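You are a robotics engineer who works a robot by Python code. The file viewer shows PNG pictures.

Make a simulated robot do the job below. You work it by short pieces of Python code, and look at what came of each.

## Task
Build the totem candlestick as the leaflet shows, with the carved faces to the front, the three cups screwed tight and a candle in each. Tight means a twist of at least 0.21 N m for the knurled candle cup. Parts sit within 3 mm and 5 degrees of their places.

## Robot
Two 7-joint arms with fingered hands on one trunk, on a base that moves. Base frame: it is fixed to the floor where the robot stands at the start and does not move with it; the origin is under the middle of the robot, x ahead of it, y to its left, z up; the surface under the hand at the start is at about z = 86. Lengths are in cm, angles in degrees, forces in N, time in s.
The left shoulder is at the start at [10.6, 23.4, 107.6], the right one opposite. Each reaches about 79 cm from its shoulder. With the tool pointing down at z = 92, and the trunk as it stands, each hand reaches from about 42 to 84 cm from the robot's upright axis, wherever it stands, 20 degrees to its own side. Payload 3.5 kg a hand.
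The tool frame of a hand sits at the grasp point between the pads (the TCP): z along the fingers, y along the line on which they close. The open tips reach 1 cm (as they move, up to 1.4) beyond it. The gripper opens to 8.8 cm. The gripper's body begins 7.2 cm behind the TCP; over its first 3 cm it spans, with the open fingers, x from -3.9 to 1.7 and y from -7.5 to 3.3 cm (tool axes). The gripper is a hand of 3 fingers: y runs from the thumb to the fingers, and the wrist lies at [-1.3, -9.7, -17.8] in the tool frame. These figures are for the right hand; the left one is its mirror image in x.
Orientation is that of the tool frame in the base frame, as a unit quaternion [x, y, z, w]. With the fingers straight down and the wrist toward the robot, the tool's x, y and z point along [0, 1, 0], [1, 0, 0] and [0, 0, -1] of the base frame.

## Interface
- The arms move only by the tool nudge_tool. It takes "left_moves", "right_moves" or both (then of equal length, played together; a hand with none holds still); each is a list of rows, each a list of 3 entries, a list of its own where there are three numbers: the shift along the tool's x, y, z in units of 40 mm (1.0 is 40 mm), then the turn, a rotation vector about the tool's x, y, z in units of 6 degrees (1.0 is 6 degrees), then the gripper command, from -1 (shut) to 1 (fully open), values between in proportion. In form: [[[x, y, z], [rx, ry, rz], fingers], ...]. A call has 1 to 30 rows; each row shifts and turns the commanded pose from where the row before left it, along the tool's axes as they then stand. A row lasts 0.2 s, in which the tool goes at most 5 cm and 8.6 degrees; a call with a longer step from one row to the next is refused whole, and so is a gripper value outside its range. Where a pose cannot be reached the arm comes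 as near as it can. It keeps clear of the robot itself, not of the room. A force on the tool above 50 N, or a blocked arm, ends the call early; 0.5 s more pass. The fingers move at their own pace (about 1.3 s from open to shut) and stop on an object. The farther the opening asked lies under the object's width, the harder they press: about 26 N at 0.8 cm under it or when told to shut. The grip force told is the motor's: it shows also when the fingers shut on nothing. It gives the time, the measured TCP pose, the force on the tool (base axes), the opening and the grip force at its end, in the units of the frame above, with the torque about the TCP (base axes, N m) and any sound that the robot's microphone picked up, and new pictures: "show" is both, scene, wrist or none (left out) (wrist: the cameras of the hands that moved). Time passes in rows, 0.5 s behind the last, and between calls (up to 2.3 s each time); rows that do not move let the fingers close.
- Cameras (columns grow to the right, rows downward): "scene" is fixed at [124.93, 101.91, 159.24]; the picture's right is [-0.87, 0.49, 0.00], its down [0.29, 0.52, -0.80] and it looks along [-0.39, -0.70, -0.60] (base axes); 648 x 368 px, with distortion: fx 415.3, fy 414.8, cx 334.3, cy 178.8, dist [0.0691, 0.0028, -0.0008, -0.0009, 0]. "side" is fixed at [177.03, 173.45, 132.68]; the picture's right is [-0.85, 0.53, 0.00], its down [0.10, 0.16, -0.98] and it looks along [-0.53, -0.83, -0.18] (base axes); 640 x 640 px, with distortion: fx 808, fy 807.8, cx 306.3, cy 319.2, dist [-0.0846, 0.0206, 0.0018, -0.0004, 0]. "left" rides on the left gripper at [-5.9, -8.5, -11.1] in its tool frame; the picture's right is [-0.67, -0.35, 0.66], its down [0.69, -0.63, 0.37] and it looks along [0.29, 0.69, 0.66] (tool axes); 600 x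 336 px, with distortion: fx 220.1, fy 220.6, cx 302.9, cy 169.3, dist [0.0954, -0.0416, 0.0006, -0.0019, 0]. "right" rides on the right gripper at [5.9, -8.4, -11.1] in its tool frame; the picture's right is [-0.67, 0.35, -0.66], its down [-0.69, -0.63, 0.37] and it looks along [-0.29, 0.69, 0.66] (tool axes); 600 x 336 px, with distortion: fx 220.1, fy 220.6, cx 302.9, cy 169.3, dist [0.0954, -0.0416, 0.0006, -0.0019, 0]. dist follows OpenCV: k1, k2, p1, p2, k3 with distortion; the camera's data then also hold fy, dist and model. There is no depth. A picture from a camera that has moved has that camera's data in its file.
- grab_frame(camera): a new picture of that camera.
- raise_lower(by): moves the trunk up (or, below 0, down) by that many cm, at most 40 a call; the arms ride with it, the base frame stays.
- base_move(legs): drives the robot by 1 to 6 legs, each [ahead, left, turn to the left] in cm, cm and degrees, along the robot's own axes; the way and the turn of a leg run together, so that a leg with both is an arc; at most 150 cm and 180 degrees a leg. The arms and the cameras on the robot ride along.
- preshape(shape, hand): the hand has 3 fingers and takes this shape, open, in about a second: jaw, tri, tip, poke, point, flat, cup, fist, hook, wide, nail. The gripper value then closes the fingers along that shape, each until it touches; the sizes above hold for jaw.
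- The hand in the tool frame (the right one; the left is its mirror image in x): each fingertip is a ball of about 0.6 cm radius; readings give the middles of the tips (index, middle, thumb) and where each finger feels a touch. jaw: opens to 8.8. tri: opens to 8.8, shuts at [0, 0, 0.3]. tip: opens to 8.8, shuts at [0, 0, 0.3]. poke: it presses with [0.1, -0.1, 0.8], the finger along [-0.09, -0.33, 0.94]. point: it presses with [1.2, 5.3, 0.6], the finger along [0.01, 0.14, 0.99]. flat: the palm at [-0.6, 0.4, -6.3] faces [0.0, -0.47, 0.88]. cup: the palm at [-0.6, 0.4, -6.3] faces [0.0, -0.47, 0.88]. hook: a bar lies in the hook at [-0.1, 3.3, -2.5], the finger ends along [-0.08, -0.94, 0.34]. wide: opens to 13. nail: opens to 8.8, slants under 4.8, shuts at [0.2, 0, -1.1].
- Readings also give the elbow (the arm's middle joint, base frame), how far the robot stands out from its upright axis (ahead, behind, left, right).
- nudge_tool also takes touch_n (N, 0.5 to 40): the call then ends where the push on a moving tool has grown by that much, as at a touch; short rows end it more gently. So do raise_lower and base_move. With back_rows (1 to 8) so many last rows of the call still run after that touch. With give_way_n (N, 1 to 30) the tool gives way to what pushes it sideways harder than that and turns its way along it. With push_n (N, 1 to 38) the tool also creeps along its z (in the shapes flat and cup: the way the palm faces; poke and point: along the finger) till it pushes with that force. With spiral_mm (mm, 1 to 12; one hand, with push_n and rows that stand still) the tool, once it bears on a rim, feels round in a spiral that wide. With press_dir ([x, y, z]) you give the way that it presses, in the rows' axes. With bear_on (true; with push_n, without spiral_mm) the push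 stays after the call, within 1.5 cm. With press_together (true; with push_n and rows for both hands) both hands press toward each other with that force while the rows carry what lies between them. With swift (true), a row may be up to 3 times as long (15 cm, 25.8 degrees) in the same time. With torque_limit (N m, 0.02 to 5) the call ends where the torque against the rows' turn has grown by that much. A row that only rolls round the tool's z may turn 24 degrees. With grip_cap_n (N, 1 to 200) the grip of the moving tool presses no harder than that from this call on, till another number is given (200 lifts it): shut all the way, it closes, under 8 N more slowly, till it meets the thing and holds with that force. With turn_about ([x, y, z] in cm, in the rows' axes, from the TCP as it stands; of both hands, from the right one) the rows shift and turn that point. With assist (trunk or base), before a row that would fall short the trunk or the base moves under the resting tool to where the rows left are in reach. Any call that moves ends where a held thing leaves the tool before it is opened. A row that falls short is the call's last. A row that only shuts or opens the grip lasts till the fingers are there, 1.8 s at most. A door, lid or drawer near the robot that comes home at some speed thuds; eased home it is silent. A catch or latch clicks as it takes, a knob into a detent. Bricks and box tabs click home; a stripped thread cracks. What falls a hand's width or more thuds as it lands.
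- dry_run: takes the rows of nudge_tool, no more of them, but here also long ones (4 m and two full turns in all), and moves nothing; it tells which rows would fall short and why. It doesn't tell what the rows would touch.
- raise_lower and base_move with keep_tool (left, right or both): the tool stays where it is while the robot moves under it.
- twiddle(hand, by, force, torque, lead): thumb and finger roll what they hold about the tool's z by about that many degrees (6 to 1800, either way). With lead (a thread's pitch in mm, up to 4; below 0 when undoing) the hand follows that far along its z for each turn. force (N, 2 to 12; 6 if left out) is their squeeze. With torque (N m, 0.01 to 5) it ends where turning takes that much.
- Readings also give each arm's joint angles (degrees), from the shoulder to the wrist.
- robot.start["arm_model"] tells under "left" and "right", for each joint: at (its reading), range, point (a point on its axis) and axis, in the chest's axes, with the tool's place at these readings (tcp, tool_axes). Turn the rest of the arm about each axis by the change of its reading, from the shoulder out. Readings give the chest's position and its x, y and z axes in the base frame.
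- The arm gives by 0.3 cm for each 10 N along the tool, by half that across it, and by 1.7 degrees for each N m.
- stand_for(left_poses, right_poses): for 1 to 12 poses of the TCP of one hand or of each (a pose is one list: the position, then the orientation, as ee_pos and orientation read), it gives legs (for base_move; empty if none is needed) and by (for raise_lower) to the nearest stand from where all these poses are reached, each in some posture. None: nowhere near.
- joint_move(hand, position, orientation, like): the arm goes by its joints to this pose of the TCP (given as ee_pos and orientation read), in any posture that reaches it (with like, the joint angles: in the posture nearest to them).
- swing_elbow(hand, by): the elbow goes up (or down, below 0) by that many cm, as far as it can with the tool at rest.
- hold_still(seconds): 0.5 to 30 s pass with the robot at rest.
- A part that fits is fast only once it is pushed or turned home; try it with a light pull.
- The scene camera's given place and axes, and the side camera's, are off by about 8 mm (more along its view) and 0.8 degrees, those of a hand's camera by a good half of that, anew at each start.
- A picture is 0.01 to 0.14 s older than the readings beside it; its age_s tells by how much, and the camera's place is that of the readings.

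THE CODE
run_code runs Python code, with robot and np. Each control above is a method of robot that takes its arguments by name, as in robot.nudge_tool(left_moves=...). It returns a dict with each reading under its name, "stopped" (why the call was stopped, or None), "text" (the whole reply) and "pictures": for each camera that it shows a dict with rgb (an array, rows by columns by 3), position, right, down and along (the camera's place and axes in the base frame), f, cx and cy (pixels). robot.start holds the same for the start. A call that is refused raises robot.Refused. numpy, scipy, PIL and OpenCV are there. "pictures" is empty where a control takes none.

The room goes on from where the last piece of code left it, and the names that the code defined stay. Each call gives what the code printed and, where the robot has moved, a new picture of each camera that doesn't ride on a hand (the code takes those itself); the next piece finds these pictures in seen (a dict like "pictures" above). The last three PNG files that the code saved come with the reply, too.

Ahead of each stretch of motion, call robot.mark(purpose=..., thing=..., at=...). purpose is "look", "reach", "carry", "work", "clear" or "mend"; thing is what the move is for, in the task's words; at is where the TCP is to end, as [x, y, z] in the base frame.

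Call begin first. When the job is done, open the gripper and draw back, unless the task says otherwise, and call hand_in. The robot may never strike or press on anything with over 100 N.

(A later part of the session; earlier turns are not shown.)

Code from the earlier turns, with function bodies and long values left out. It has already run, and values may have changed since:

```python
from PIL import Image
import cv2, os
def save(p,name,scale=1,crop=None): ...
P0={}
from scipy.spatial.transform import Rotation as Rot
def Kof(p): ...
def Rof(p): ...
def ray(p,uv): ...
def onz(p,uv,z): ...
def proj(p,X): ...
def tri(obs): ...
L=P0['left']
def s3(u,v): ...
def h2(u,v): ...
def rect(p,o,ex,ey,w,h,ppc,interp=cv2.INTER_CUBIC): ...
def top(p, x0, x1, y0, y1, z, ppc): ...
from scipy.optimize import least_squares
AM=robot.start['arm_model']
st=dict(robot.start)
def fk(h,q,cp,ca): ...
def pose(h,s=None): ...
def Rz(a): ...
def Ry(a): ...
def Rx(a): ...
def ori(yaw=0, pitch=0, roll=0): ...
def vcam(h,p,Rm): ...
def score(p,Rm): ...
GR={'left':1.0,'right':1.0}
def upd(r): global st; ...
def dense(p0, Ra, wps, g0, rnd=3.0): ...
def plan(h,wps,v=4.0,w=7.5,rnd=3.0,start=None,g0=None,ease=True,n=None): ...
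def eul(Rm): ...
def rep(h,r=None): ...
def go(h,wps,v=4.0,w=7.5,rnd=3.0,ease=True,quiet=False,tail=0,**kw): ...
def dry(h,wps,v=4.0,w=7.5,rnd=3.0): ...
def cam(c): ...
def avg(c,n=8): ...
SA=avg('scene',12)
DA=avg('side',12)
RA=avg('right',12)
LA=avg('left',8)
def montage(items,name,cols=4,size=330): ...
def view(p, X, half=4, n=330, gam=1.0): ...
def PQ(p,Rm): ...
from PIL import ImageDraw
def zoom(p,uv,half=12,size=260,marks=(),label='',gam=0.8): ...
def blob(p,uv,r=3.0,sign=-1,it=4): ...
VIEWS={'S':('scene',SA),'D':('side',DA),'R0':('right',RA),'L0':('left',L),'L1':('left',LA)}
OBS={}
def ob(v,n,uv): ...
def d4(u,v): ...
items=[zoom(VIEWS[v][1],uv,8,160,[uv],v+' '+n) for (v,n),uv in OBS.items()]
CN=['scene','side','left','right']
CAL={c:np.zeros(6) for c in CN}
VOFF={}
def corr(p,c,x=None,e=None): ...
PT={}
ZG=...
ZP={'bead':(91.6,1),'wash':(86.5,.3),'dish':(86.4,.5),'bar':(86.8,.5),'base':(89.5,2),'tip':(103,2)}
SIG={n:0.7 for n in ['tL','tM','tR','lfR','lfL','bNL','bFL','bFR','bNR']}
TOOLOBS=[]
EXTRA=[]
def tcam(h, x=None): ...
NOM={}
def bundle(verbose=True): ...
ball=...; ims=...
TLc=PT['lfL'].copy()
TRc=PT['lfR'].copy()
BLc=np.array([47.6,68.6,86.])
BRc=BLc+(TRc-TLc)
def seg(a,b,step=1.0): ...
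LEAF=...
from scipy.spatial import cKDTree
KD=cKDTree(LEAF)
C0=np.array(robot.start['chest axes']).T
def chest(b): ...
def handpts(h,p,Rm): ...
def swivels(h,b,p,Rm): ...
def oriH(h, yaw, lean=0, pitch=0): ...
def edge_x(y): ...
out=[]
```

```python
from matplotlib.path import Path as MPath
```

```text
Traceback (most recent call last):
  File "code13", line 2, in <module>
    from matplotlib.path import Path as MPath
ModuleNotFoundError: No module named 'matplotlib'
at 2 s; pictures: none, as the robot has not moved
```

```python
TAB=np.array([[53.3,-43],[36.0,81.8],[101.5,93.5],[118.5,-31]])
TABP=np.concatenate([seg([*TAB[i],0],[*TAB[(i+1)%4],0]) for i in range(4)]+[seg([53.3,-43,0],[60,-95,0])])[:,:2]
def base_gap(b,half=(23.5,23.5)):
    q=(TABP-np.array(b[:2]))@Rz(b[2])[:2,:2];d=np.abs(q)-half
    return np.where((d>0).any(1),np.linalg.norm(np.clip(d,0,None),axis=1),d.max(1)).min()
def best_for(h,b,p,leans,yaws=range(-180,180,15),sel=slice(1,4)):
    best=(-99,)
    for le in leans:
        for yaw in yaws:
            r=swivels(h,b,np.array(p,float),oriH(h,yaw,le))
            if r and r[1][sel].min()>best[0]: best=(round(r[1][sel].min(),1),yaw,le,round(r[0],1),r[1])
    return best
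out=[]
for hd in [-15,-37,-60,-82]:
  for bx,by in [(x,y) for x in range(5,80,5) for y in range(40,130,5)]:
    if bx>36 and by<85: continue
    g=base_gap((bx,by,hd))
    if not 3<g<8.5: continue
    for dz in [0,15]:
        b=(bx,by,hd,dz);be=best_for('left',b,[76.7,51.1,86.6],[25,40],range(-90,30,15))
        if be[0]>1: out.append((b,round(g,1),be))
out.sort(key=lambda o:np.hypot(*o[0][:2]))
for o in out[:40]: print(o)
```

```text
((10, 75, -82, 15), np.float64(3.1), (np.float64(1.6), -45, 40, np.float64(49.9), array([ 2.08,  1.57,  2.15,  3.65,  2.87, -0.6 ])))
((5, 85, -37, 0), np.float64(3.2), (np.float64(2.8), -30, 40, np.float64(56.2), array([0.34, 2.8 , 4.9 , 6.21, 6.49, 5.8 ])))
((5, 90, -37, 0), np.float64(6.2), (np.float64(1.3), -15, 40, np.float64(56.6), array([-0.62,  1.29,  2.89,  3.57,  3.57,  3.57])))
((5, 90, -82, 0), np.float64(6.0), (np.float64(1.6), -45, 40, np.float64(52.3), array([-3.14,  1.58,  5.51,  7.65,  7.65,  6.67])))
((5, 95, -60, 0), np.float64(3.4), (np.float64(4.6), -45, 40, np.float64(57.4), array([2.28, 4.56, 6.48, 7.65, 7.65, 7.23])))
((5, 95, -82, 0), np.float64(5.3), (np.float64(2.6), -45, 40, np.float64(54.0), array([-1.44,  2.64,  6.06,  7.65,  7.65,  7.2 ])))
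((10, 95, -37, 0), np.float64(5.2), (np.float64(2.5), -15, 40, np.float64(56.5), array([0.73, 2.5 , 3.57, 3.57, 3.57, 3.57])))
((5, 100, -60, 0), np.float64(7.8), (np.float64(4.0), -30, 40, np.float64(57.0), array([1.96, 4.03, 5.74, 6.49, 6.49, 6.49])))
((5, 100, -82, 0), np.float64(4.7), (np.float64(3.6), -45, 40, np.float64(56.1), array([0.38, 3.55, 6.17, 7.65, 7.65, 7.09])))
((10, 100, -60, 0), np.float64(5.3), (np.float64(6.6), -45, 40, np.float64(56.3), array([3.8 , 6.56, 7.65, 7.65, 7.65, 7.65])))
((10, 100, -60, 15), np.float64(5.3), (np.float64(3.2), -30, 40, np.float64(57.4), array([1.32, 3.2 , 4.87, 5.84, 6.06, 5.42])))
((15, 100, -37, 0), np.float64(4.2), (np.float64(3.6), -15, 40, np.float64(57.2), array([2.2 , 3.57, 3.57, 3.57, 3.57, 3.57])))
((5, 105, -82, 0), np.float64(5.5), (np.float64(3.2), -30, 40, np.float64(55.1), array([0.34, 3.25, 5.66, 6.49, 6.49, 6.49])))
((10, 105, -82, 0), np.float64(3.1), (np.float64(5.6), -45, 40, np.float64(54.4), array([1.84, 5.65, 7.65, 7.65, 7.65, 7.65])))
((10, 105, -82, 15), np.float64(3.1), (np.float64(2.5), -30, 40, np.float64(55.4), array([-0.55,  2.52,  5.  ,  6.36,  6.49,  5.6 ])))
((15, 105, -60, 0), np.float64(7.1), (np.float64(7.7), -45, 40, np.float64(56.0), array([5.54, 7.65, 7.65, 7.65, 7.65, 7.65])))
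((15, 105, -60, 15), np.float64(7.1), (np.float64(2.2), -15, 40, np.float64(56.0), array([0.02, 2.19, 3.57, 3.57, 3.57, 3.57])))
((20, 105, -60, 0), np.float64(4.6), (np.float64(9.5), -60, 40, np.float64(56.1), array([7.39, 9.48, 9.48, 9.48, 9.48, 9.48])))
((20, 105, -60, 15), np.float64(4.6), (np.float64(7.5), -45, 40, np.float64(57.0), array([5.16, 7.55, 7.65, 7.65, 7.65, 7.65])))
((10, 110, -82, 0), np.float64(8.0), (np.float64(6.3), -45, 40, np.float64(57.3), array([4.15, 6.31, 7.65, 7.65, 7.65, 7.65])))
((15, 110, -82, 0), np.float64(7.1), (np.float64(8.3), -60, 40, np.float64(57.2), array([5.57, 8.26, 9.48, 9.48, 9.48, 9.48])))
((15, 110, -82, 15), np.float64(7.1), (np.float64(4.0), -30, 40, np.float64(55.0), array([0.97, 4.02, 6.49, 6.49, 6.49, 6.49])))
((20, 110, -82, 0), np.float64(6.2), (np.float64(9.7), -75, 40, np.float64(57.5), array([ 6.81,  9.68, 11.64, 11.64, 11.64, 11.64])))
((20, 110, -82, 15), np.float64(6.2), (np.float64(7.4), -45, 40, np.float64(54.4), array([4.02, 7.44, 7.65, 7.65, 7.65, 7.65])))
((25, 110, -60, 0), np.float64(6.4), (np.float64(9.5), -60, 40, np.float64(56.9), array([9.48, 9.48, 9.48, 9.48, 9.48, 9.48])))
((25, 110, -60, 15), np.float64(6.4), (np.float64(6.5), -30, 40, np.float64(56.2), array([4.42, 6.49, 6.49, 6.49, 6.49, 6.49])))
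((25, 110, -82, 0), np.float64(5.3), (np.float64(11.6), -75, 40, np.float64(53.9), array([ 7.35, 11.64, 11.64, 11.64, 11.64, 11.64])))
((25, 110, -82, 15), np.float64(5.3), (np.float64(9.5), -60, 40, np.float64(54.5), array([7.12, 9.48, 9.48, 9.48, 9.48, 9.48])))
((30, 110, -60, 0), np.float64(3.9), (np.float64(9.5), -60, 40, np.float64(54.2), array([9.48, 9.48, 9.48, 9.48, 9.48, 9.48])))
((30, 110, -60, 15), np.float64(3.9), (np.float64(7.7), -45, 40, np.float64(55.8), array([7.63, 7.65, 7.65, 7.65, 7.65, 7.65])))
((30, 110, -82, 0), np.float64(4.5), (np.float64(12.1), -90, 40, np.float64(54.7), array([ 9.1 , 12.06, 12.06, 12.06, 12.06, 12.06])))
((30, 110, -82, 15), np.float64(4.5), (np.float64(11.6), -75, 40, np.float64(55.0), array([ 9.82, 11.64, 11.64, 11.64, 11.64, 11.64])))
((35, 110, -82, 0), np.float64(3.6), (np.float64(12.1), -90, 40, np.float64(51.7), array([11.36, 12.06, 12.06, 12.06, 12.06, 12.06])))
((35, 110, -82, 15), np.float64(3.6), (np.float64(12.1), -90, 40, np.float64(56.0), array([12.  , 12.06, 12.06, 12.06, 12.06, 12.06])))
((30, 115, -60, 0), np.float64(8.3), (np.float64(7.7), -45, 40, np.float64(55.9), array([7.65, 7.65, 7.65, 7.65, 7.65, 7.65])))
((35, 115, -60, 0), np.float64(5.8), (np.float64(9.5), -60, 40, np.float64(56.4), array([9.48, 9.48, 9.48, 9.48, 9.48, 9.48])))
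((35, 115, -60, 15), np.float64(5.8), (np.float64(6.5), -30, 40, np.float64(57.0), array([6.49, 6.49, 6.49, 6.49, 6.49, 6.49])))
((40, 115, -60, 0), np.float64(3.3), (np.float64(9.5), -60, 40, np.float64(54.6), array([9.48, 9.48, 9.48, 9.48, 9.48, 9.48])))
((40, 115, -60, 15), np.float64(3.3), (np.float64(7.7), -45, 40, np.float64(56.8), array([7.65, 7.65, 7.65, 7.65, 7.65, 7.65])))
((40, 115, -82, 0), np.float64(7.6), (np.float64(12.1), -90, 40, np.float64(53.3), array([12.06, 12.06, 12.06, 12.06, 12.06, 12.06])))
at 2 s; pictures: none, as the robot has not moved
```

```python
c=corr(LA,'left')
for uv in [(470,565),(505,670),(470,535),(560,290),(615,275),(700,640)]:
    print(uv,onz(c,h2(*uv),0))
save(top(c,-100,400,-50,450,0,2),'a.png')
pw=PT['w1']
Rw=oriH('right',-35,25)
wp=[(pw+[0,0,8],Rw,0.5),(pw+[0,0,0.6],Rw,0.5)]
r=dry('right',wp);print(r.keys())
```

```text
(470, 565) [332.79 293.45   0.  ]
(505, 670) [237.19 283.92   0.  ]
(470, 535) [352.05 282.34   0.  ]
(560, 290) [336.82  74.05   0.  ]
(615, 275) [266.58  51.89   0.  ]
(700, 640) [128.68 159.63   0.  ]
11 every row is in reach
right fingertips at the last pose, as now bent (base frame): [[61.9, -36.1, 87.3], [61.3, -37.2, 86.6], [53.5, -30.9, 87.2]]
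dict_keys(['stopped', 'text', 'every row is in reach', 'right fingertips at the last pose, as now bent (base frame)', 'pictures'])
at 2 s; pictures: scene, side, a.png
```

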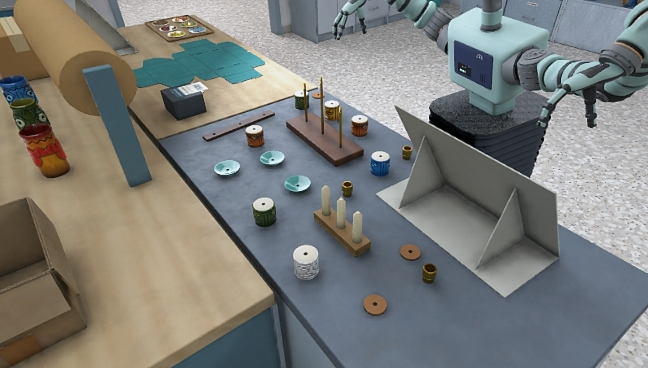

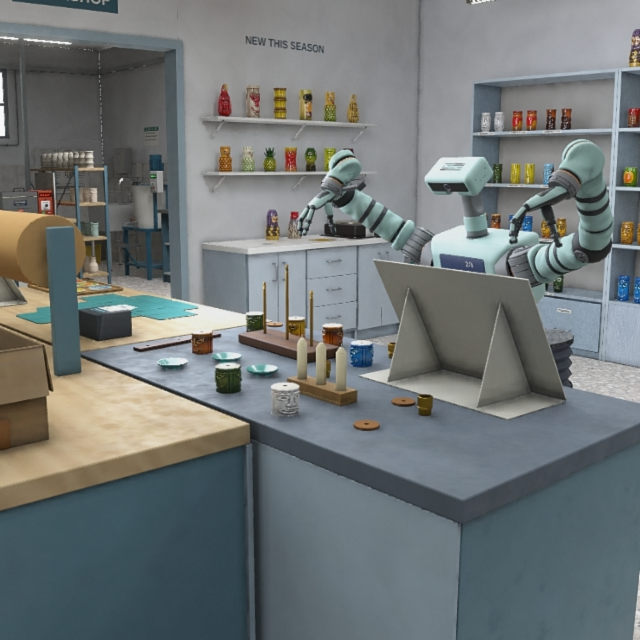

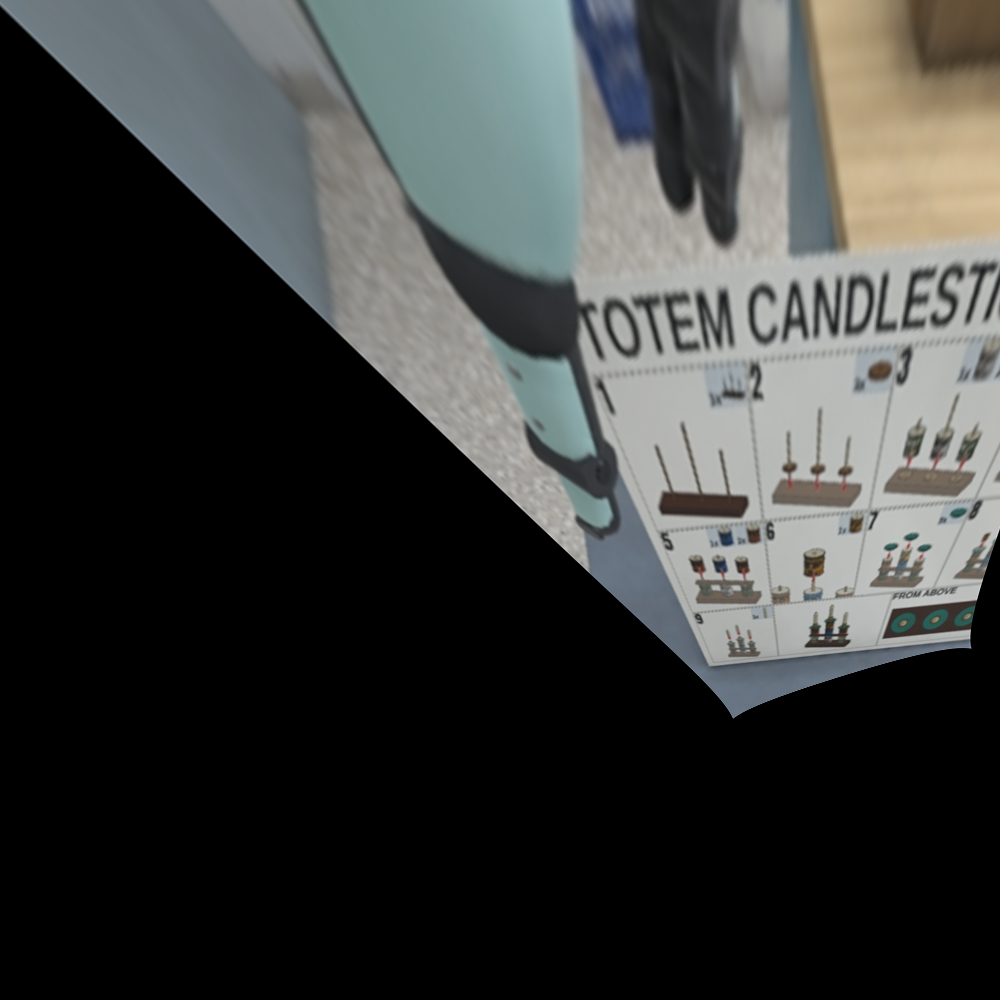

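```python
robot.mark(purpose='reach',thing='washer',at=(pw+[0,0,0.8]).tolist())
r=upd(robot.preshape(shape='tip',hand='right'));print(st['right_fingertips'])
r=go('right',[(pw+[0,0,5],Rw,0.5)])
print(st['right_fingertips'],st['right_joint angles'])
R1=avg('right',4);save(R1,'r.png',2)
```

```text
[[0.13, 4.89, 0.21], [-0.73, -0.31, -3.41], [0.01, -5.08, 0.06]]
right pos [ 57.68 -33.93  91.59] ypr [-35.1    0.08  24.96] F [0.2, 0.3, 0.2] T [0.0, -0.01, 0.01] w 7.35 gf 16.2 elb [21.0, -50.89, 113.72] | stop: None
[[0.0, 3.74, 0.48], [-0.73, -0.24, -3.87], [0.07, -3.87, 0.29]] [88.2, 96.0, -79.2, 116.5, -137.5, 58.9, -93.4]
at 6 s; pictures: scene, side, r.png
```

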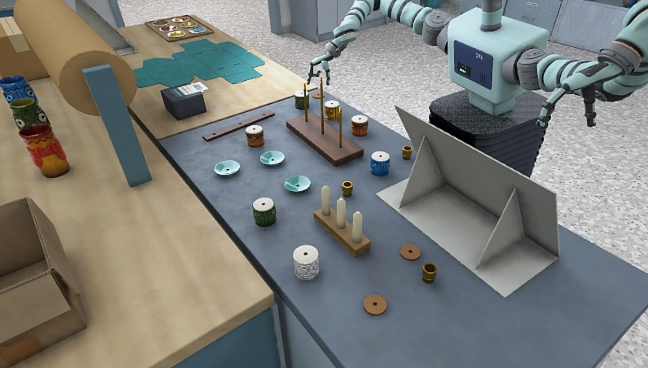

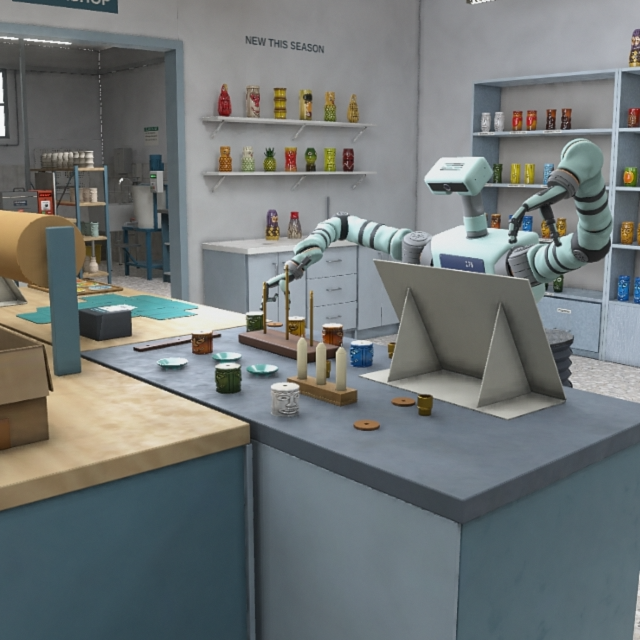

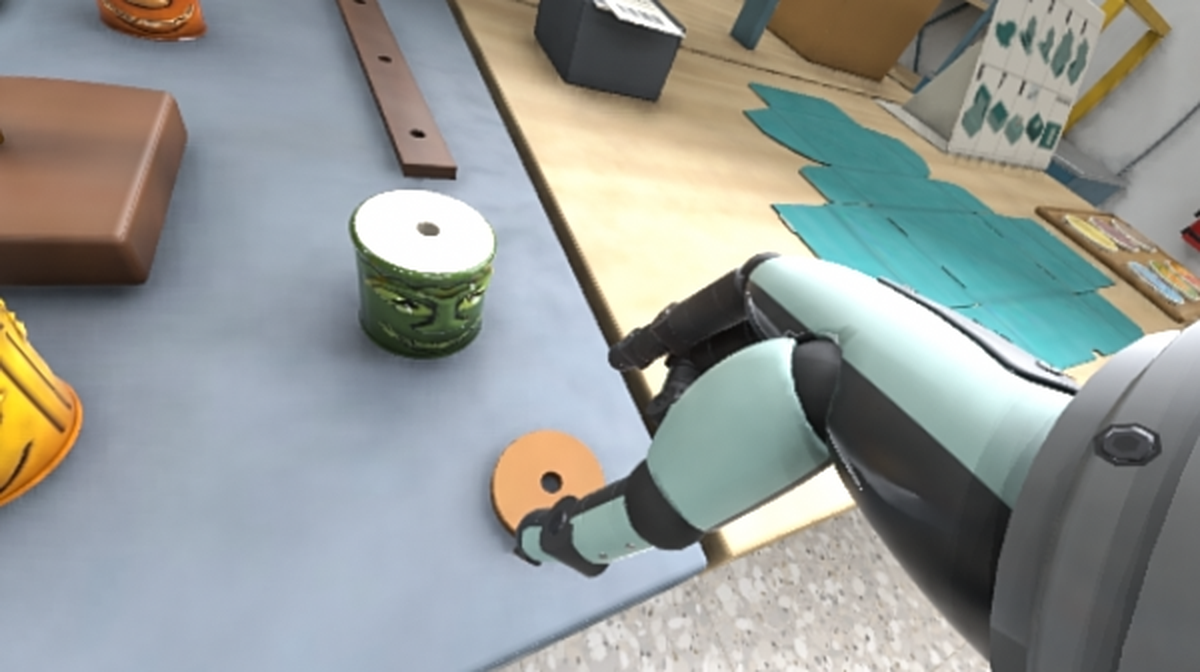

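```python
print(r['text'])
print(robot.grab_frame(camera='right')['text'])
HOLE={n:0.48 for g in ['bead','wash','dish','bar'] for n in ZG[g]}
def addview(v,h,p,names,show=True,name='a.png'):
    VIEWS[v]=(h,p);c=corr(p,h);ims=[]
    for n in names:
        uv=proj(c,PT[n])[0]
        if not(4<uv[0]<595 and 4<uv[1]<331): print('out',n);continue
        rr=max(np.linalg.norm(proj(c,PT[n]+[.5*np.cos(a),.5*np.sin(a),0])[0]-uv) for a in np.linspace(0,6.28,12))
        u1=blob(p,uv,rr*1.5+1.5,it=3);u2=blob(p,u1,rr*1.15+.8);ob(v,n,u2)
        ims.append(zoom(p,u2,12,160,[u2,[uv,uv]],n))
    if show: montage(ims,name,8,160)
addview('R1','right',R1,['w1','green1','bar2','bar3'])
bundle(['w1','green1','tR'])
```

```text
clock: 6.2
left_ee_pos: [50.92, 60.48, 118.27]
left_orientation: [0.823, 0.551, 0.133, -0.036]
left_wrist_force: [-0.1, 0.0, -0.4]
left_wrist_torque: [-0.01, -0.01, 0.02]
left_gripper_width: 8.79
left_gripper_force: 0.0
left_shape: jaw
left_fingertips: [[-0.53, 4.91, 0.19], [0.97, 5.0, 0.29], [0.0, -5.0, 0.12]]
left_joint angles: [88.8, 94.8, -24.6, 52.5, 127.5, -114.6, -4.7]
left_elbow: [20.72, 50.55, 115.98]
right_ee_pos: [57.68, -33.93, 91.59]
right_orientation: [0.866, 0.45, 0.192, -0.099]
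right_wrist_force: [0.2, 0.3, 0.2]
right_wrist_torque: [0.0, -0.01, 0.01]
right_gripper_width: 7.35
right_gripper_force: 16.2
right_shape: tip
right_fingertips: [[0.0, 3.74, 0.48], [-0.73, -0.24, -3.87], [0.07, -3.87, 0.29]]
right_joint angles: [88.2, 96.0, -79.2, 116.5, -137.5, 58.9, -93.4]
right_elbow: [21.0, -50.89, 113.72]
right joints allow a turn about the tool's z of: [300.0, -40.0]
trunk travel left (down, up): [-15.0, 30.5]
robot x, y, heading: [-0.02, 0.34, -0.1]
stands out: [61.8, 23.4, 67.3, 58.4]
chest position: [4.72, 0.13, 106.74]
chest axes: [[0.9695, -0.0001, -0.2451], [0.0, 1.0, -0.0005], [0.2451, 0.0005, 0.9695]]
taken
cost 12.4 77
{'scene': array([ 0.24, -0.39, -0.03, -0.62, -0.42,  0.17]), 'side': array([-0.24,  0.32, -0.13,  0.13,  0.03,  0.08]), 'left': array([ 0.19, -0.07,  0.28, -0.49,  0.19,  0.45]), 'right': array([ 0.04,  0.07, -0.32,  0.01,  0.75, -0.37])}
{}
green1 [ 66.91 -28.8   91.47] +- [0.24 0.2  0.17]
tR [ 72.59 -13.24 102.85] +- [0.26 0.19 0.19]
w1 [ 57.53 -33.81  86.51] +- [0.22 0.22 0.18]
at 6 s; pictures: a.png
```

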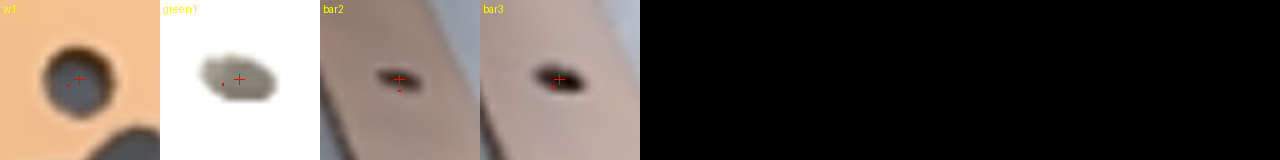

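```python
def circ(C,r,n=36,Rm=np.eye(3)):
    th=np.linspace(0,2*np.pi,n,endpoint=False);return np.array(C)+(r*np.stack([np.cos(th),np.sin(th),0*th],1))@Rm.T
c=corr(R1,'right',e=VOFF['R1'])
i1=zoom(R1,proj(c,PT['w1'])[0],36,400,[proj(c,circ(PT['w1'],2.5)),proj(c,circ(PT['w1'],.47,12))])
i2=zoom(R1,proj(c,PT['green1']-[0,0,2])[0],50,400,[proj(c,circ(PT['green1'],2.7)),proj(c,circ(PT['green1']-[0,0,5.5],2.7))])
Rw=oriH('right',-35,25,1.5)
tg=np.array([*PT['w1'][:2],86.6])-Rw@[0.02,0,0.47];print(tg)
r=go('right',[(tg+[0,0,1.0],Rw),(tg+[0,0,-0.5],Rw)],v=0.5,rnd=0,touch_n=2)
print(r['text'][:200]);print(st['right_fingertips'])
p,Rm=pose('right');print(p+np.array(st['right_fingertips'])@Rm.T)
R2=avg('right',4);c=corr(R2,'right')
montage([i1,i2,zoom(R2,proj(c,PT['w1'])[0],60,400,[proj(c,circ(PT['w1'],2.5)),proj(c,circ(PT['w1'],.47,12))])],'a.png',3,400)
```

```text
[ 57.4  -33.98  87.02]
right pos [ 57.38 -33.84  87.12] ypr [-34.63   1.49  24.93] F [0.0, 0.4, 0.7] T [0.03, 0.01, 0.0] w 6.83 gf 0.1 elb [21.71, -51.09, 112.01] | stop: stopped in row 12 (right hand): the force on the tool changed by as much as was asked; the commanded pose now lies on the row's line, as far along as the tool got
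clock: 9.3
left_ee_pos: [50.97, 60.47, 118.25]
left_orientation: [0.823, 0.551, 0.133, -0.036]
left_wrist_force: [0.0, 0.1, -0.5]
left_wrist_torque: [0.01, 0.0, 0.0]
left_gripper_width: 8.79
left_grip
[[0.03, 3.91, 0.38], [-0.73, -0.24, -3.87], [0.08, -3.99, 0.34]]
[[ 60.71 -35.91  86.89]
 [ 55.81 -35.54  90.31]
 [ 54.23 -31.4   86.74]]
at 9 s; pictures: scene, side, a.png
```

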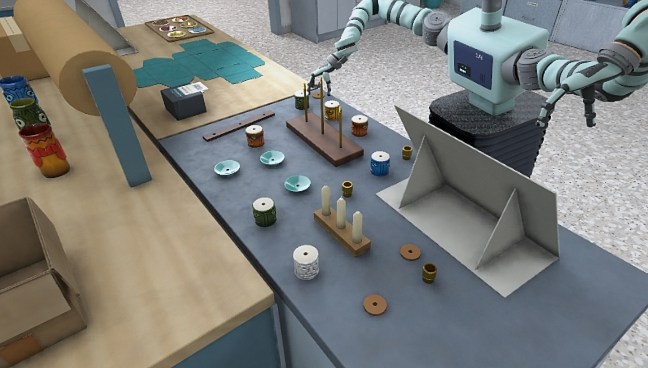

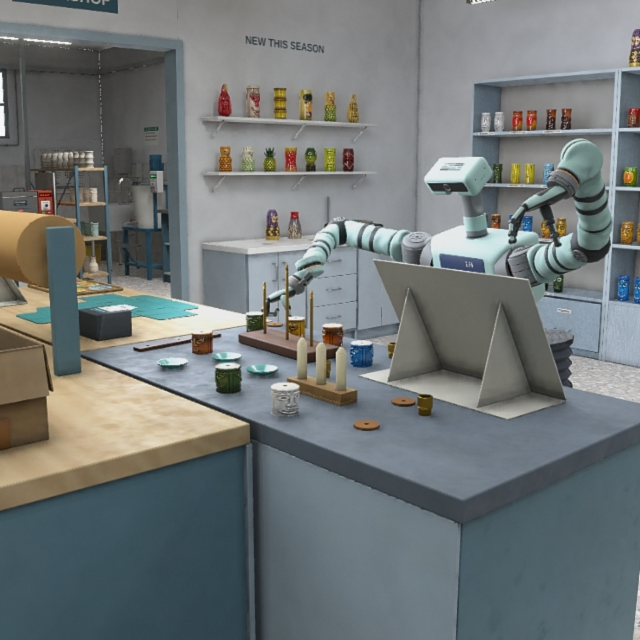

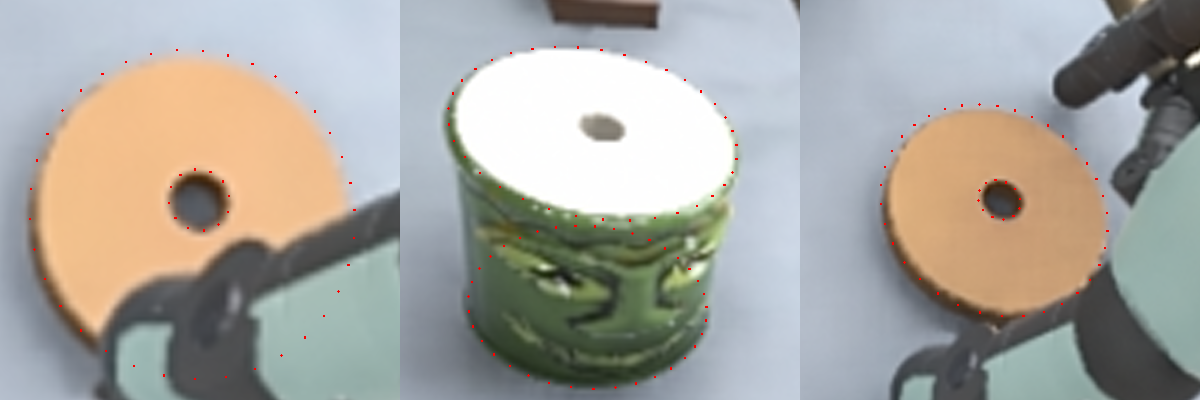

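```python
addview('R2','right',R2,['w1','green1','bar3'],show=False)
bundle(['w1','green1','tR'])
p,Rm=pose('right')
Rw=oriH('right',-34.6,25,0.2)
tg=np.array([*PT['w1'][:2],0])-Rw@[0.04,-0.03,0.47];tg[2]=p[2]+0.03;print(tg,p)
rows,_=plan('right',[(tg,Rw,0.5)],v=0.5)
rows+=[[[0,0,0],[0,0,0],-1]]
dn=(Rw.T@[0,0,-1.]).tolist()
r=upd(robot.nudge_tool(right_moves=rows,grip_cap_n=10,push_n=2,press_dir=dn));GR['right']=-1;rep('right',r)
print(r['text'][:300]);print(st['right_fingertips'],{k:v for k,v in r.items() if 'touch' in k})
R3=avg('right',4);c=corr(R3,'right');pg=pose('right')
montage([zoom(R3,proj(c,PT['w1'])[0],60,500,[proj(c,circ(PT['w1'],2.4)),proj(c,circ(PT['w1'],.45,12))])],'a.png',1,500)
```

```text
cost 13.1 83
{'scene': array([ 0.24, -0.45,  0.1 , -0.63, -0.4 ,  0.17]), 'side': array([-0.26,  0.3 ,  0.05,  0.13,  0.05,  0.09]), 'left': array([ 0.24, -0.07,  0.26, -0.48,  0.19,  0.46]), 'right': array([ 0.01,  0.11, -0.32,  0.  ,  0.77, -0.36])}
{}
green1 [ 66.85 -28.8   91.49] +- [0.23 0.19 0.17]
tR [ 72.52 -13.25 102.85] +- [0.25 0.18 0.19]
w1 [ 57.48 -33.79  86.52] +- [0.21 0.21 0.18]
[ 57.37 -34.    87.15] [ 57.38 -33.84  87.12]
right pos [ 57.35 -33.95  87.02] ypr [-34.61   0.24  25.06] F [-0.6, -0.6, 3.5] T [0.01, 0.0, 0.03] w 3.92 gf 5.7 elb [21.56, -50.97, 112.04] | stop: None
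clock: 11.8
left_ee_pos: [50.91, 60.51, 118.25]
left_orientation: [0.823, 0.551, 0.133, -0.036]
left_wrist_force: [-0.7, -0.1, -0.4]
left_wrist_torque: [-0.02, 0.01, -0.02]
left_gripper_width: 8.79
left_gripper_force: 0.0
left_shape: jaw
left_fingertips: [[-0.53, 4.91, 0.19], [0.97, 5.0, 0.29], [0.0
[[-0.01, 2.34, 0.28], [-0.64, -0.32, -4.38], [0.1, -2.91, 0.25]] {'right_touch': [[0.06, 2.11, 0.65], None, [-0.01, -2.58, 0.52]]}
at 12 s; pictures: scene, side, a.png
```

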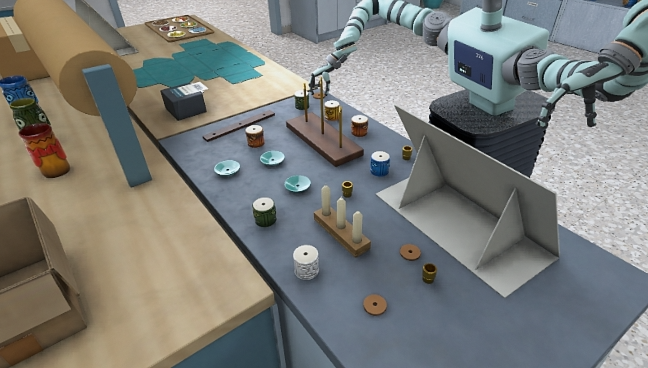

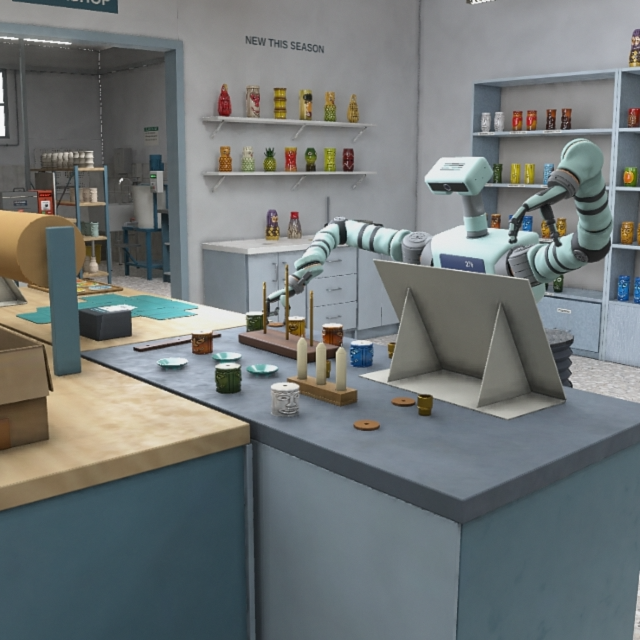

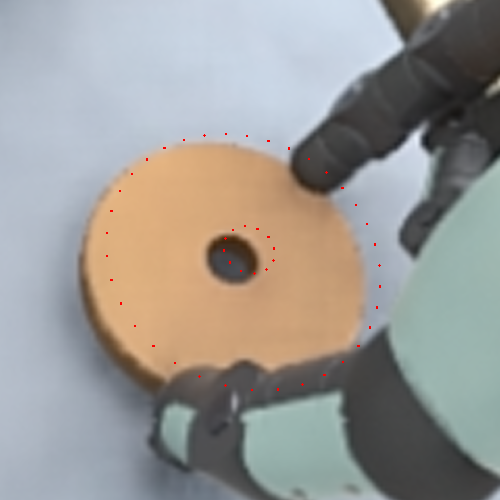

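```python
def bil(a,uv):
    uv=np.asarray(uv,np.float32);sh=uv.shape[:-1];u=uv.reshape(-1,1,2)
    return cv2.remap(np.asarray(a,np.float32),u[...,0].copy(),u[...,1].copy(),cv2.INTER_LINEAR).reshape(*sh,-1)
def hole_uv(p,c,X,r=.45):
    uv=proj(c,X)[0];rr=np.linalg.norm(proj(c,circ(X,r,12))-uv,axis=1).max()
    u1=blob(p,uv,rr*1.6+2,it=4);return blob(p,u1,rr*1.2+.8)
u=hole_uv(R3,c,PT['w1']);X=onz(c,u,86.5);p,Rm=pose('right')
print(u,X,Rm.T@(X-p))
ft=p+np.array(st['right_fingertips'])@Rm.T;print(ft,np.linalg.norm(ft[:,:2]-X[:2],axis=1))
tc=p+np.array([r['right_touch'][0],r['right_touch'][2]])@Rm.T;print(tc,np.linalg.norm(tc[:,:2]-X[:2],axis=1))
montage([zoom(R3,u,60,700,[proj(c,circ(X,2.4)),proj(c,circ(X-[0,0,.5],2.4)),proj(c,tc[0]),proj(c,tc[1]),ball(c,ft[0]),ball(c,ft[2])],gam=.6),view(avg('side',6),X+[0,0,1.5],6,700,.7)],'a.png',2,700)
```

```text
[285.59 211.23] [ 57.35 -33.47  86.5 ] [ 0.14 -0.28  0.64]
[[ 59.34 -35.19  86.77]
 [ 55.69 -35.76  90.72]
 [ 55.07 -32.14  86.82]] [2.63 2.83 2.64]
[[ 59.28 -34.88  86.47]
 [ 55.35 -32.31  86.53]] [2.39 2.31]
at 12 s; pictures: a.png
```

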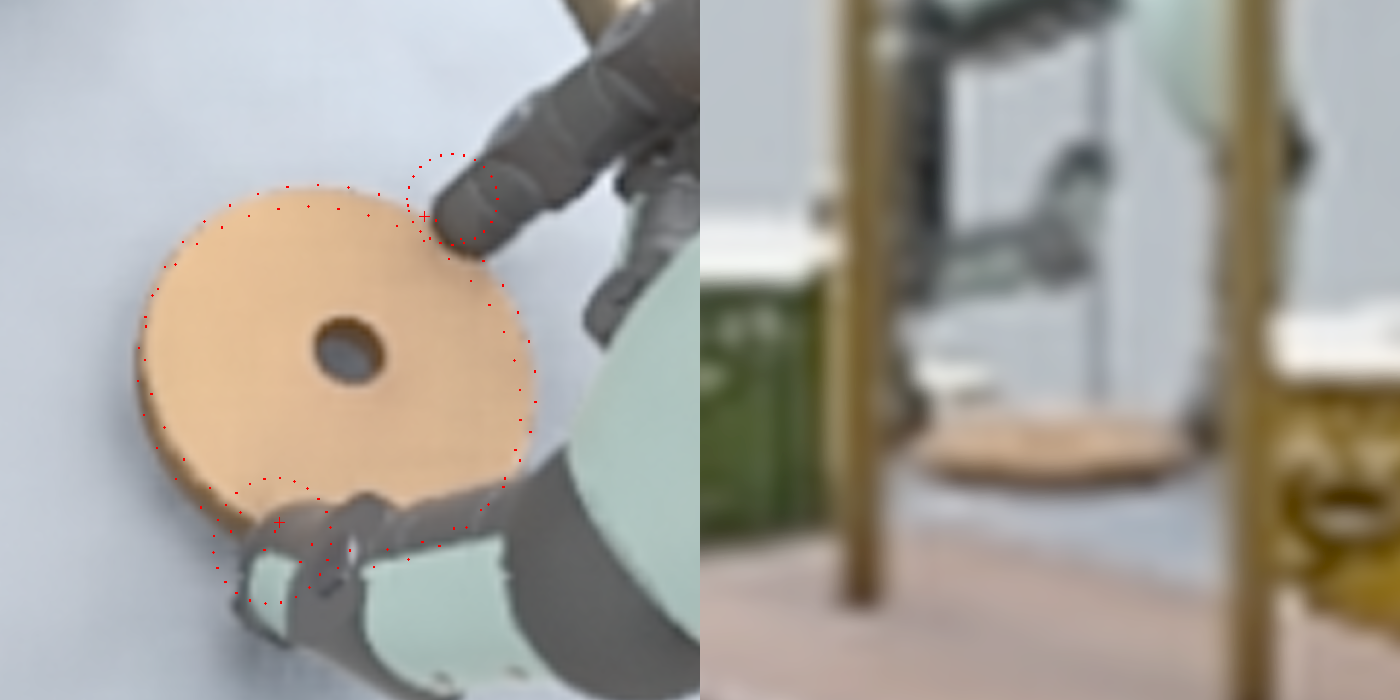

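```python
robot.mark(purpose='carry',thing='washer',at=[72.5,-13.3,89.6])
r=go('right',[(p+[0,0,2.0],Rm)],v=0.7)
print(st['right_fingertips'],r.get('right_touch'))
R4=avg('right',4);c=corr(R4,'right')
montage([zoom(R4,u,60,600,[u],gam=.6),view(avg('side',6),X+[0,0,1.5],6,600,.7)],'a.png',2,600)
```

```text
right pos [ 57.38 -33.92  88.16] ypr [-34.59   0.14  25.11] F [0.3, 0.5, 0.0] T [0.01, -0.01, 0.0] w 1.87 gf 0.0 elb [21.44, -51.18, 112.37] | stop: stopped in row 4 (right hand): the held thing left the tool; the commanded pose is now the measured one
[[0.05, 1.37, 0.28], [-0.74, -0.35, -4.02], [0.03, -1.74, 0.2]] None
at 13 s; pictures: scene, side, a.png
```

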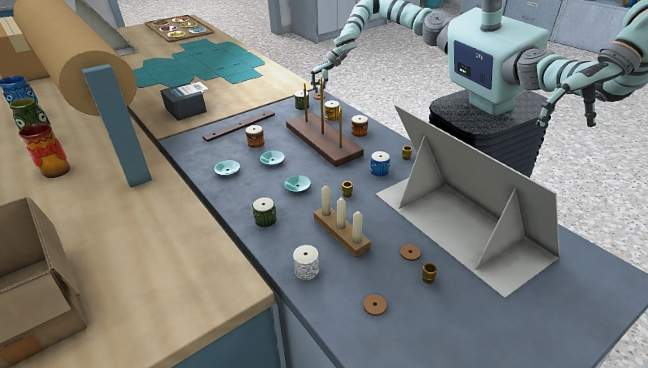

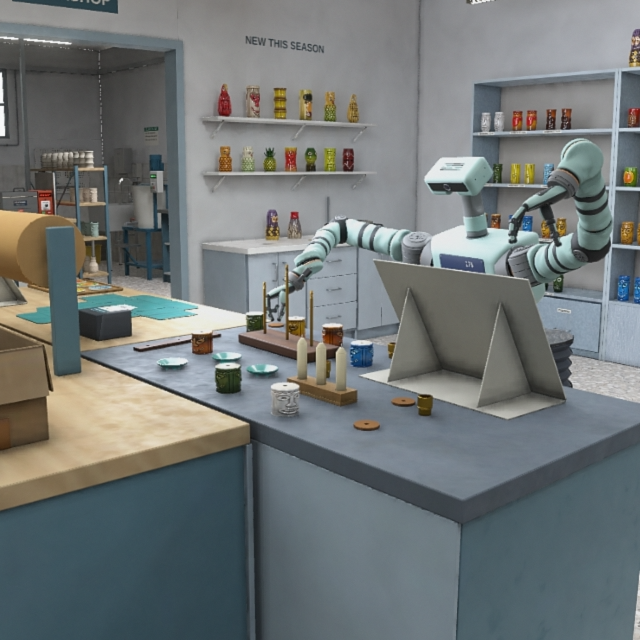

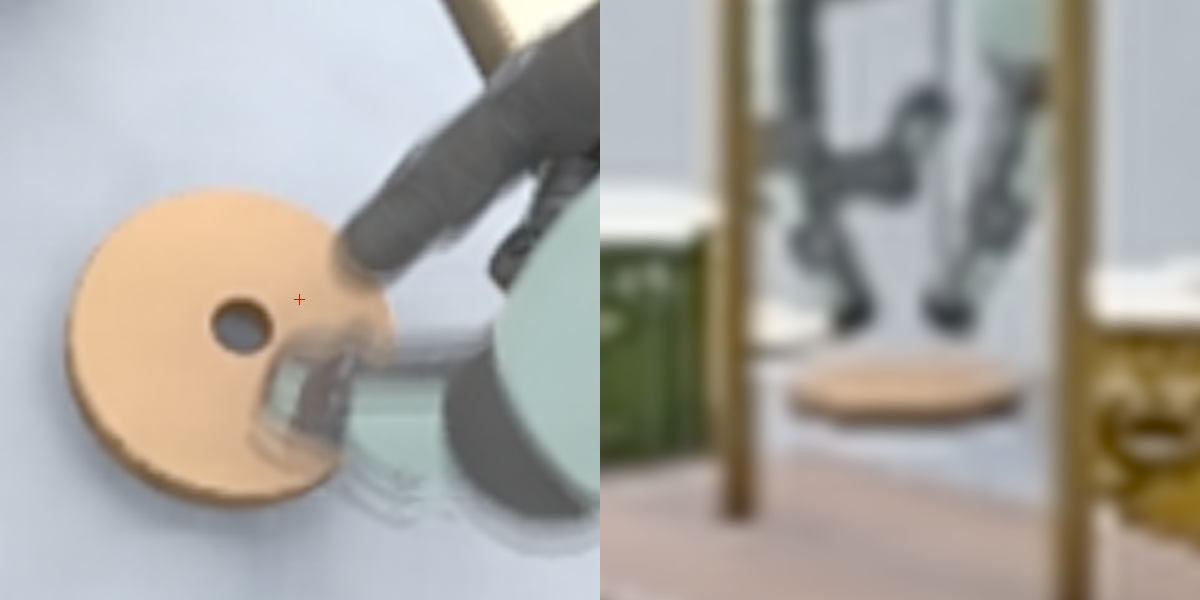

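```python
R4=cam('right');c=corr(R4,'right');u=hole_uv(R4,c,X);X=onz(c,u,86.5);print(X)
robot.mark(purpose='mend',thing='washer',at=[57.3,-33.7,86.8])
Rw=oriH('right',-34.6,23,0.0)
tg=np.array([*X[:2],0])-Rw@[-0.1,-0.1,0.4];tg[2]=87.3
Z=[[0,0,0],[0,0,0]]
p,Rm=pose('right')
GR['right']=0.4
rows=[Z+[0.4]]+plan('right',[(tg,Rw,0.4)],v=0.4)[0]
r=upd(robot.nudge_tool(right_moves=rows));rep('right',r)
dn=(Rw.T@[0,0,-1.]).tolist()
r=upd(robot.nudge_tool(right_moves=[Z+[0.4]]*5,push_n=3,press_dir=dn));rep('right',r)
def tips(h,r=None):
    p,Rm=pose(h);print('tips tool',st[h+'_fingertips'],'base',(p+np.array(st[h+'_fingertips'])@Rm.T).round(2).tolist())
    t=(r or {}).get(h+'_touch')
    if t: print('touch tool',t,'base',[None if a is None else (p+Rm@a).round(2).tolist() for a in t])
tips('right',r)
R5=avg('right',3);c=corr(R5,'right')
montage([zoom(R5,proj(c,X)[0],60,600,[proj(c,circ(X,2.4))],gam=.6),view(avg('side',6),X+[0,0,1.5],6,600,.7)],'a.png',2,600)
```

```text
[ 57.46 -32.94  86.5 ]
right pos [ 57.5  -33.17  87.25] ypr [-34.61  -0.06  23.23] F [0.8, 0.9, -0.7] T [-0.01, 0.0, 0.04] w 6.43 gf 0.1 elb [22.42, -50.75, 111.79] | stop: None
right pos [ 57.4  -33.16  86.84] ypr [-34.59  -0.16  23.29] F [0.6, -0.8, 4.1] T [0.11, 0.11, -0.01] w 6.43 gf 0.1 elb [22.52, -50.9, 112.04] | stop: None
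tips tool [[-0.03, 3.67, 0.39], [-0.74, -0.35, -4.02], [0.09, -3.73, 0.28]] base [[60.49, -35.14, 86.46], [55.83, -34.83, 90.24], [54.44, -30.88, 86.63]]
touch tool [None, None, [-0.4, -4.05, 0.91]] base [None, None, [54.06, -30.87, 85.86]]
at 17 s; pictures: scene, side, a.png
```

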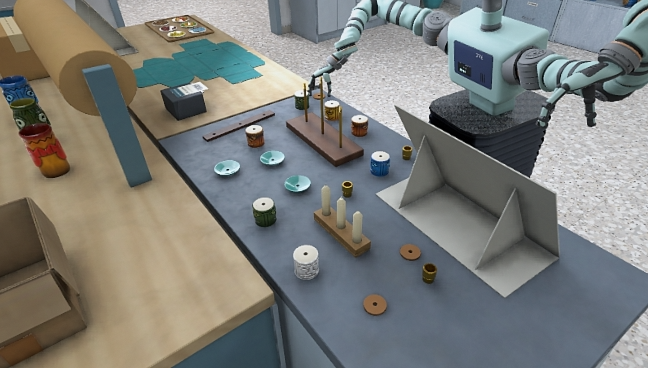

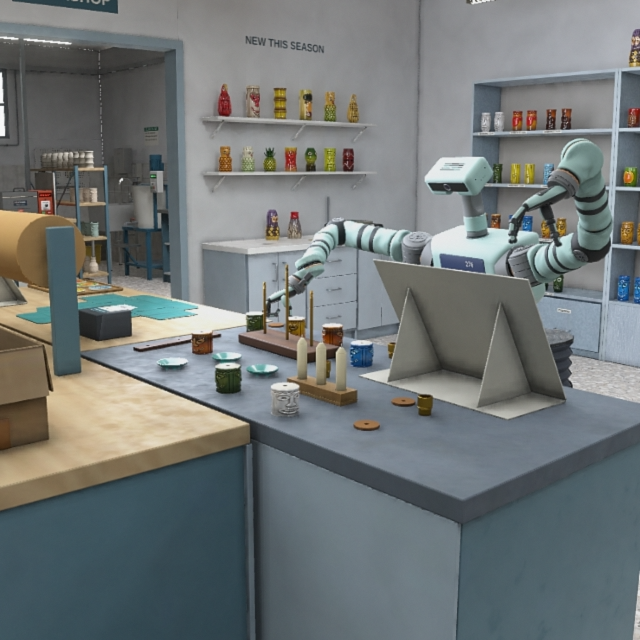

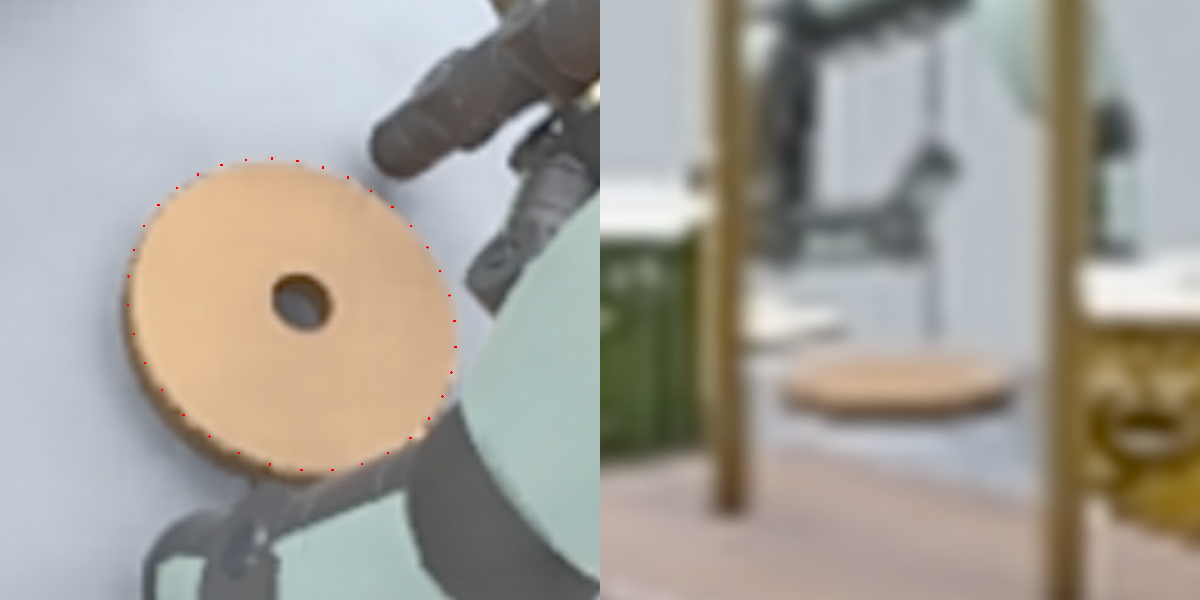

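```python
p,Rm=pose('right');u=hole_uv(R5,c,X);X=onz(c,u,86.5);print('washer in tool',Rm.T@(X-p))
hx=Rz(-34.6)@[0,1,0]
Rw=oriH('right',-34.6,23,-1.0)
mid=p+Rm@[0.03,-0.03,0.33];d=X-mid;d[2]=0;print(d@hx,d@(Rz(-34.6)@[1,0,0]))
tg=p+d+hx*0.1
rows=plan('right',[(tg,Rw,0.2)],v=0.4,n=2)[0]+[Z+[0.2]]*2+[Z+[-1]]
r=upd(robot.nudge_tool(right_moves=rows,grip_cap_n=8,push_n=3.5,press_dir=dn));GR['right']=-1;rep('right',r);tips('right',r)
R6=avg('right',3);c=corr(R6,'right');u=hole_uv(R6,c,X);X=onz(c,u,86.5);p,Rm=pose('right');print('washer in tool',Rm.T@(X-p))
ft=p+np.array(st['right_fingertips'])@Rm.T
montage([zoom(R6,u,60,600,[proj(c,circ(X,2.4)),ball(c,ft[0],.45),ball(c,ft[2],.45)],gam=.6),view(avg('side',6),X+[0,0,1.5],6,600,.7)],'a.png',2,600)
```

```text
washer in tool [ 0.04 -0.08  0.39]
0.027307181960751926 -0.04655634382998149
right pos [ 57.57 -32.99  87.04] ypr [-34.68  -0.76  22.66] F [0.2, -0.2, 3.8] T [0.01, -0.04, 0.0] w 4.24 gf 4.8 elb [22.91, -50.89, 111.8] | stop: None
tips tool [[-0.03, 2.86, 0.27], [-0.73, -0.26, -4.61], [0.11, -2.63, 0.22]] base [[59.96, -34.55, 86.74], [56.01, -34.89, 91.02], [55.51, -31.34, 86.91]]
touch tool [[-0.14, 2.6, 0.69], None, [-0.01, -2.3, 0.49]] base [[59.78, -34.35, 86.31], None, [55.78, -31.53, 86.61]]
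washer in tool [-0.19 -0.03  0.51]
at 18 s; pictures: scene, side, a.png
```

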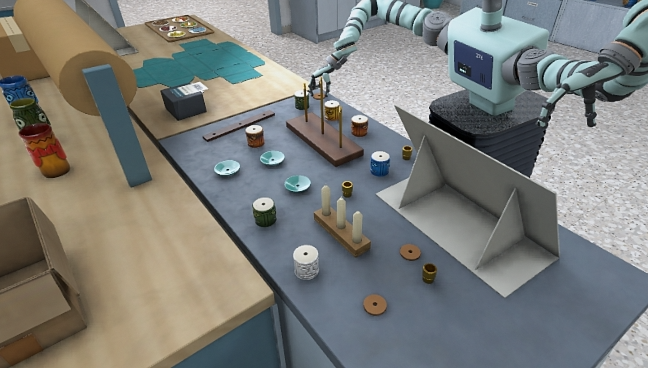

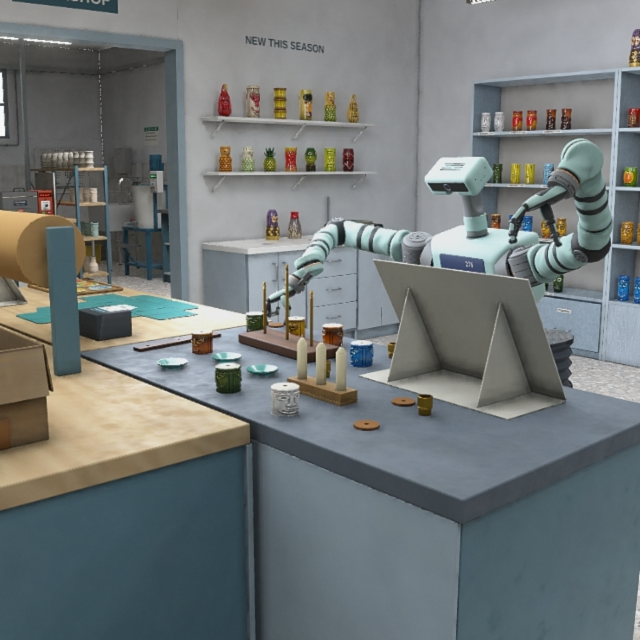

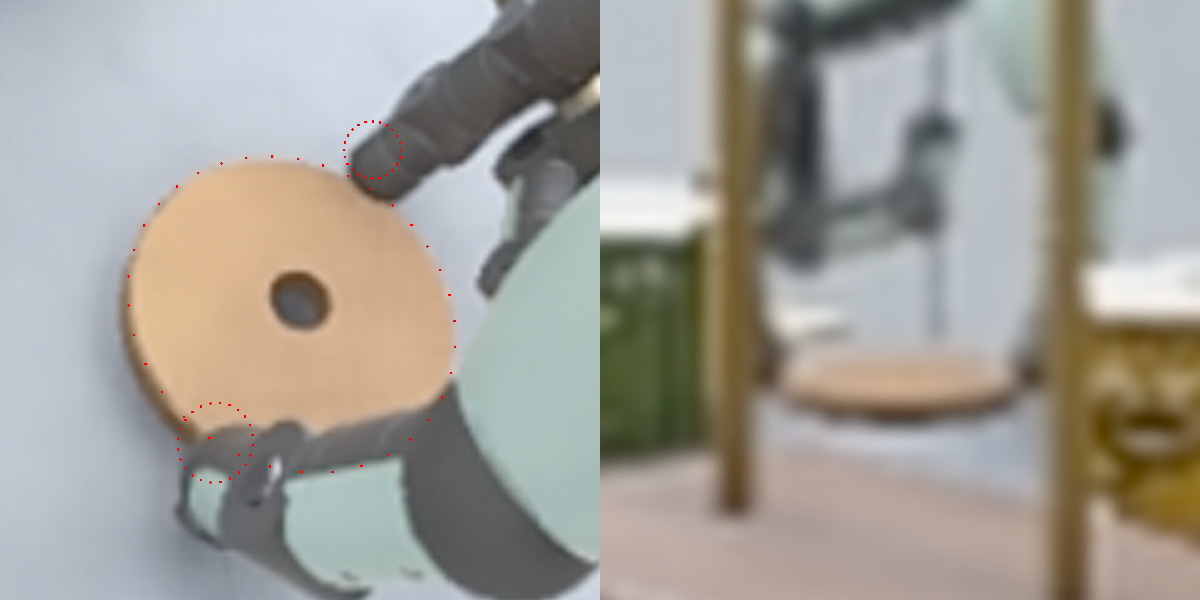

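```python
robot.mark(purpose='carry',thing='washer',at=[72.5,-13.3,89.6])
r=go('right',[(p+[0,0,2.0],Rm)],v=0.7);tips('right',r)
R7=avg('right',2);c=corr(R7,'right')
montage([zoom(R7,u,60,600,[u],gam=.6),view(avg('side',4),X+[0,0,1.5],6,600,.7)],'a.png',2,600)
```

```text
right pos [ 57.36 -33.1   88.1 ] ypr [-34.65  -0.91  22.62] F [0.6, -0.3, -0.5] T [-0.01, 0.0, 0.0] w 2.15 gf 0.0 elb [22.57, -50.79, 112.07] | stop: stopped in row 4 (right hand): the held thing left the tool; the commanded pose is now the measured one
tips tool [[-0.04, 1.63, 0.24], [-0.68, -0.36, -3.97], [0.02, -1.72, 0.16]] base [[58.73, -33.98, 87.84], [55.88, -34.7, 91.51], [55.99, -32.06, 87.99]]
at 20 s; pictures: scene, side, a.png
```

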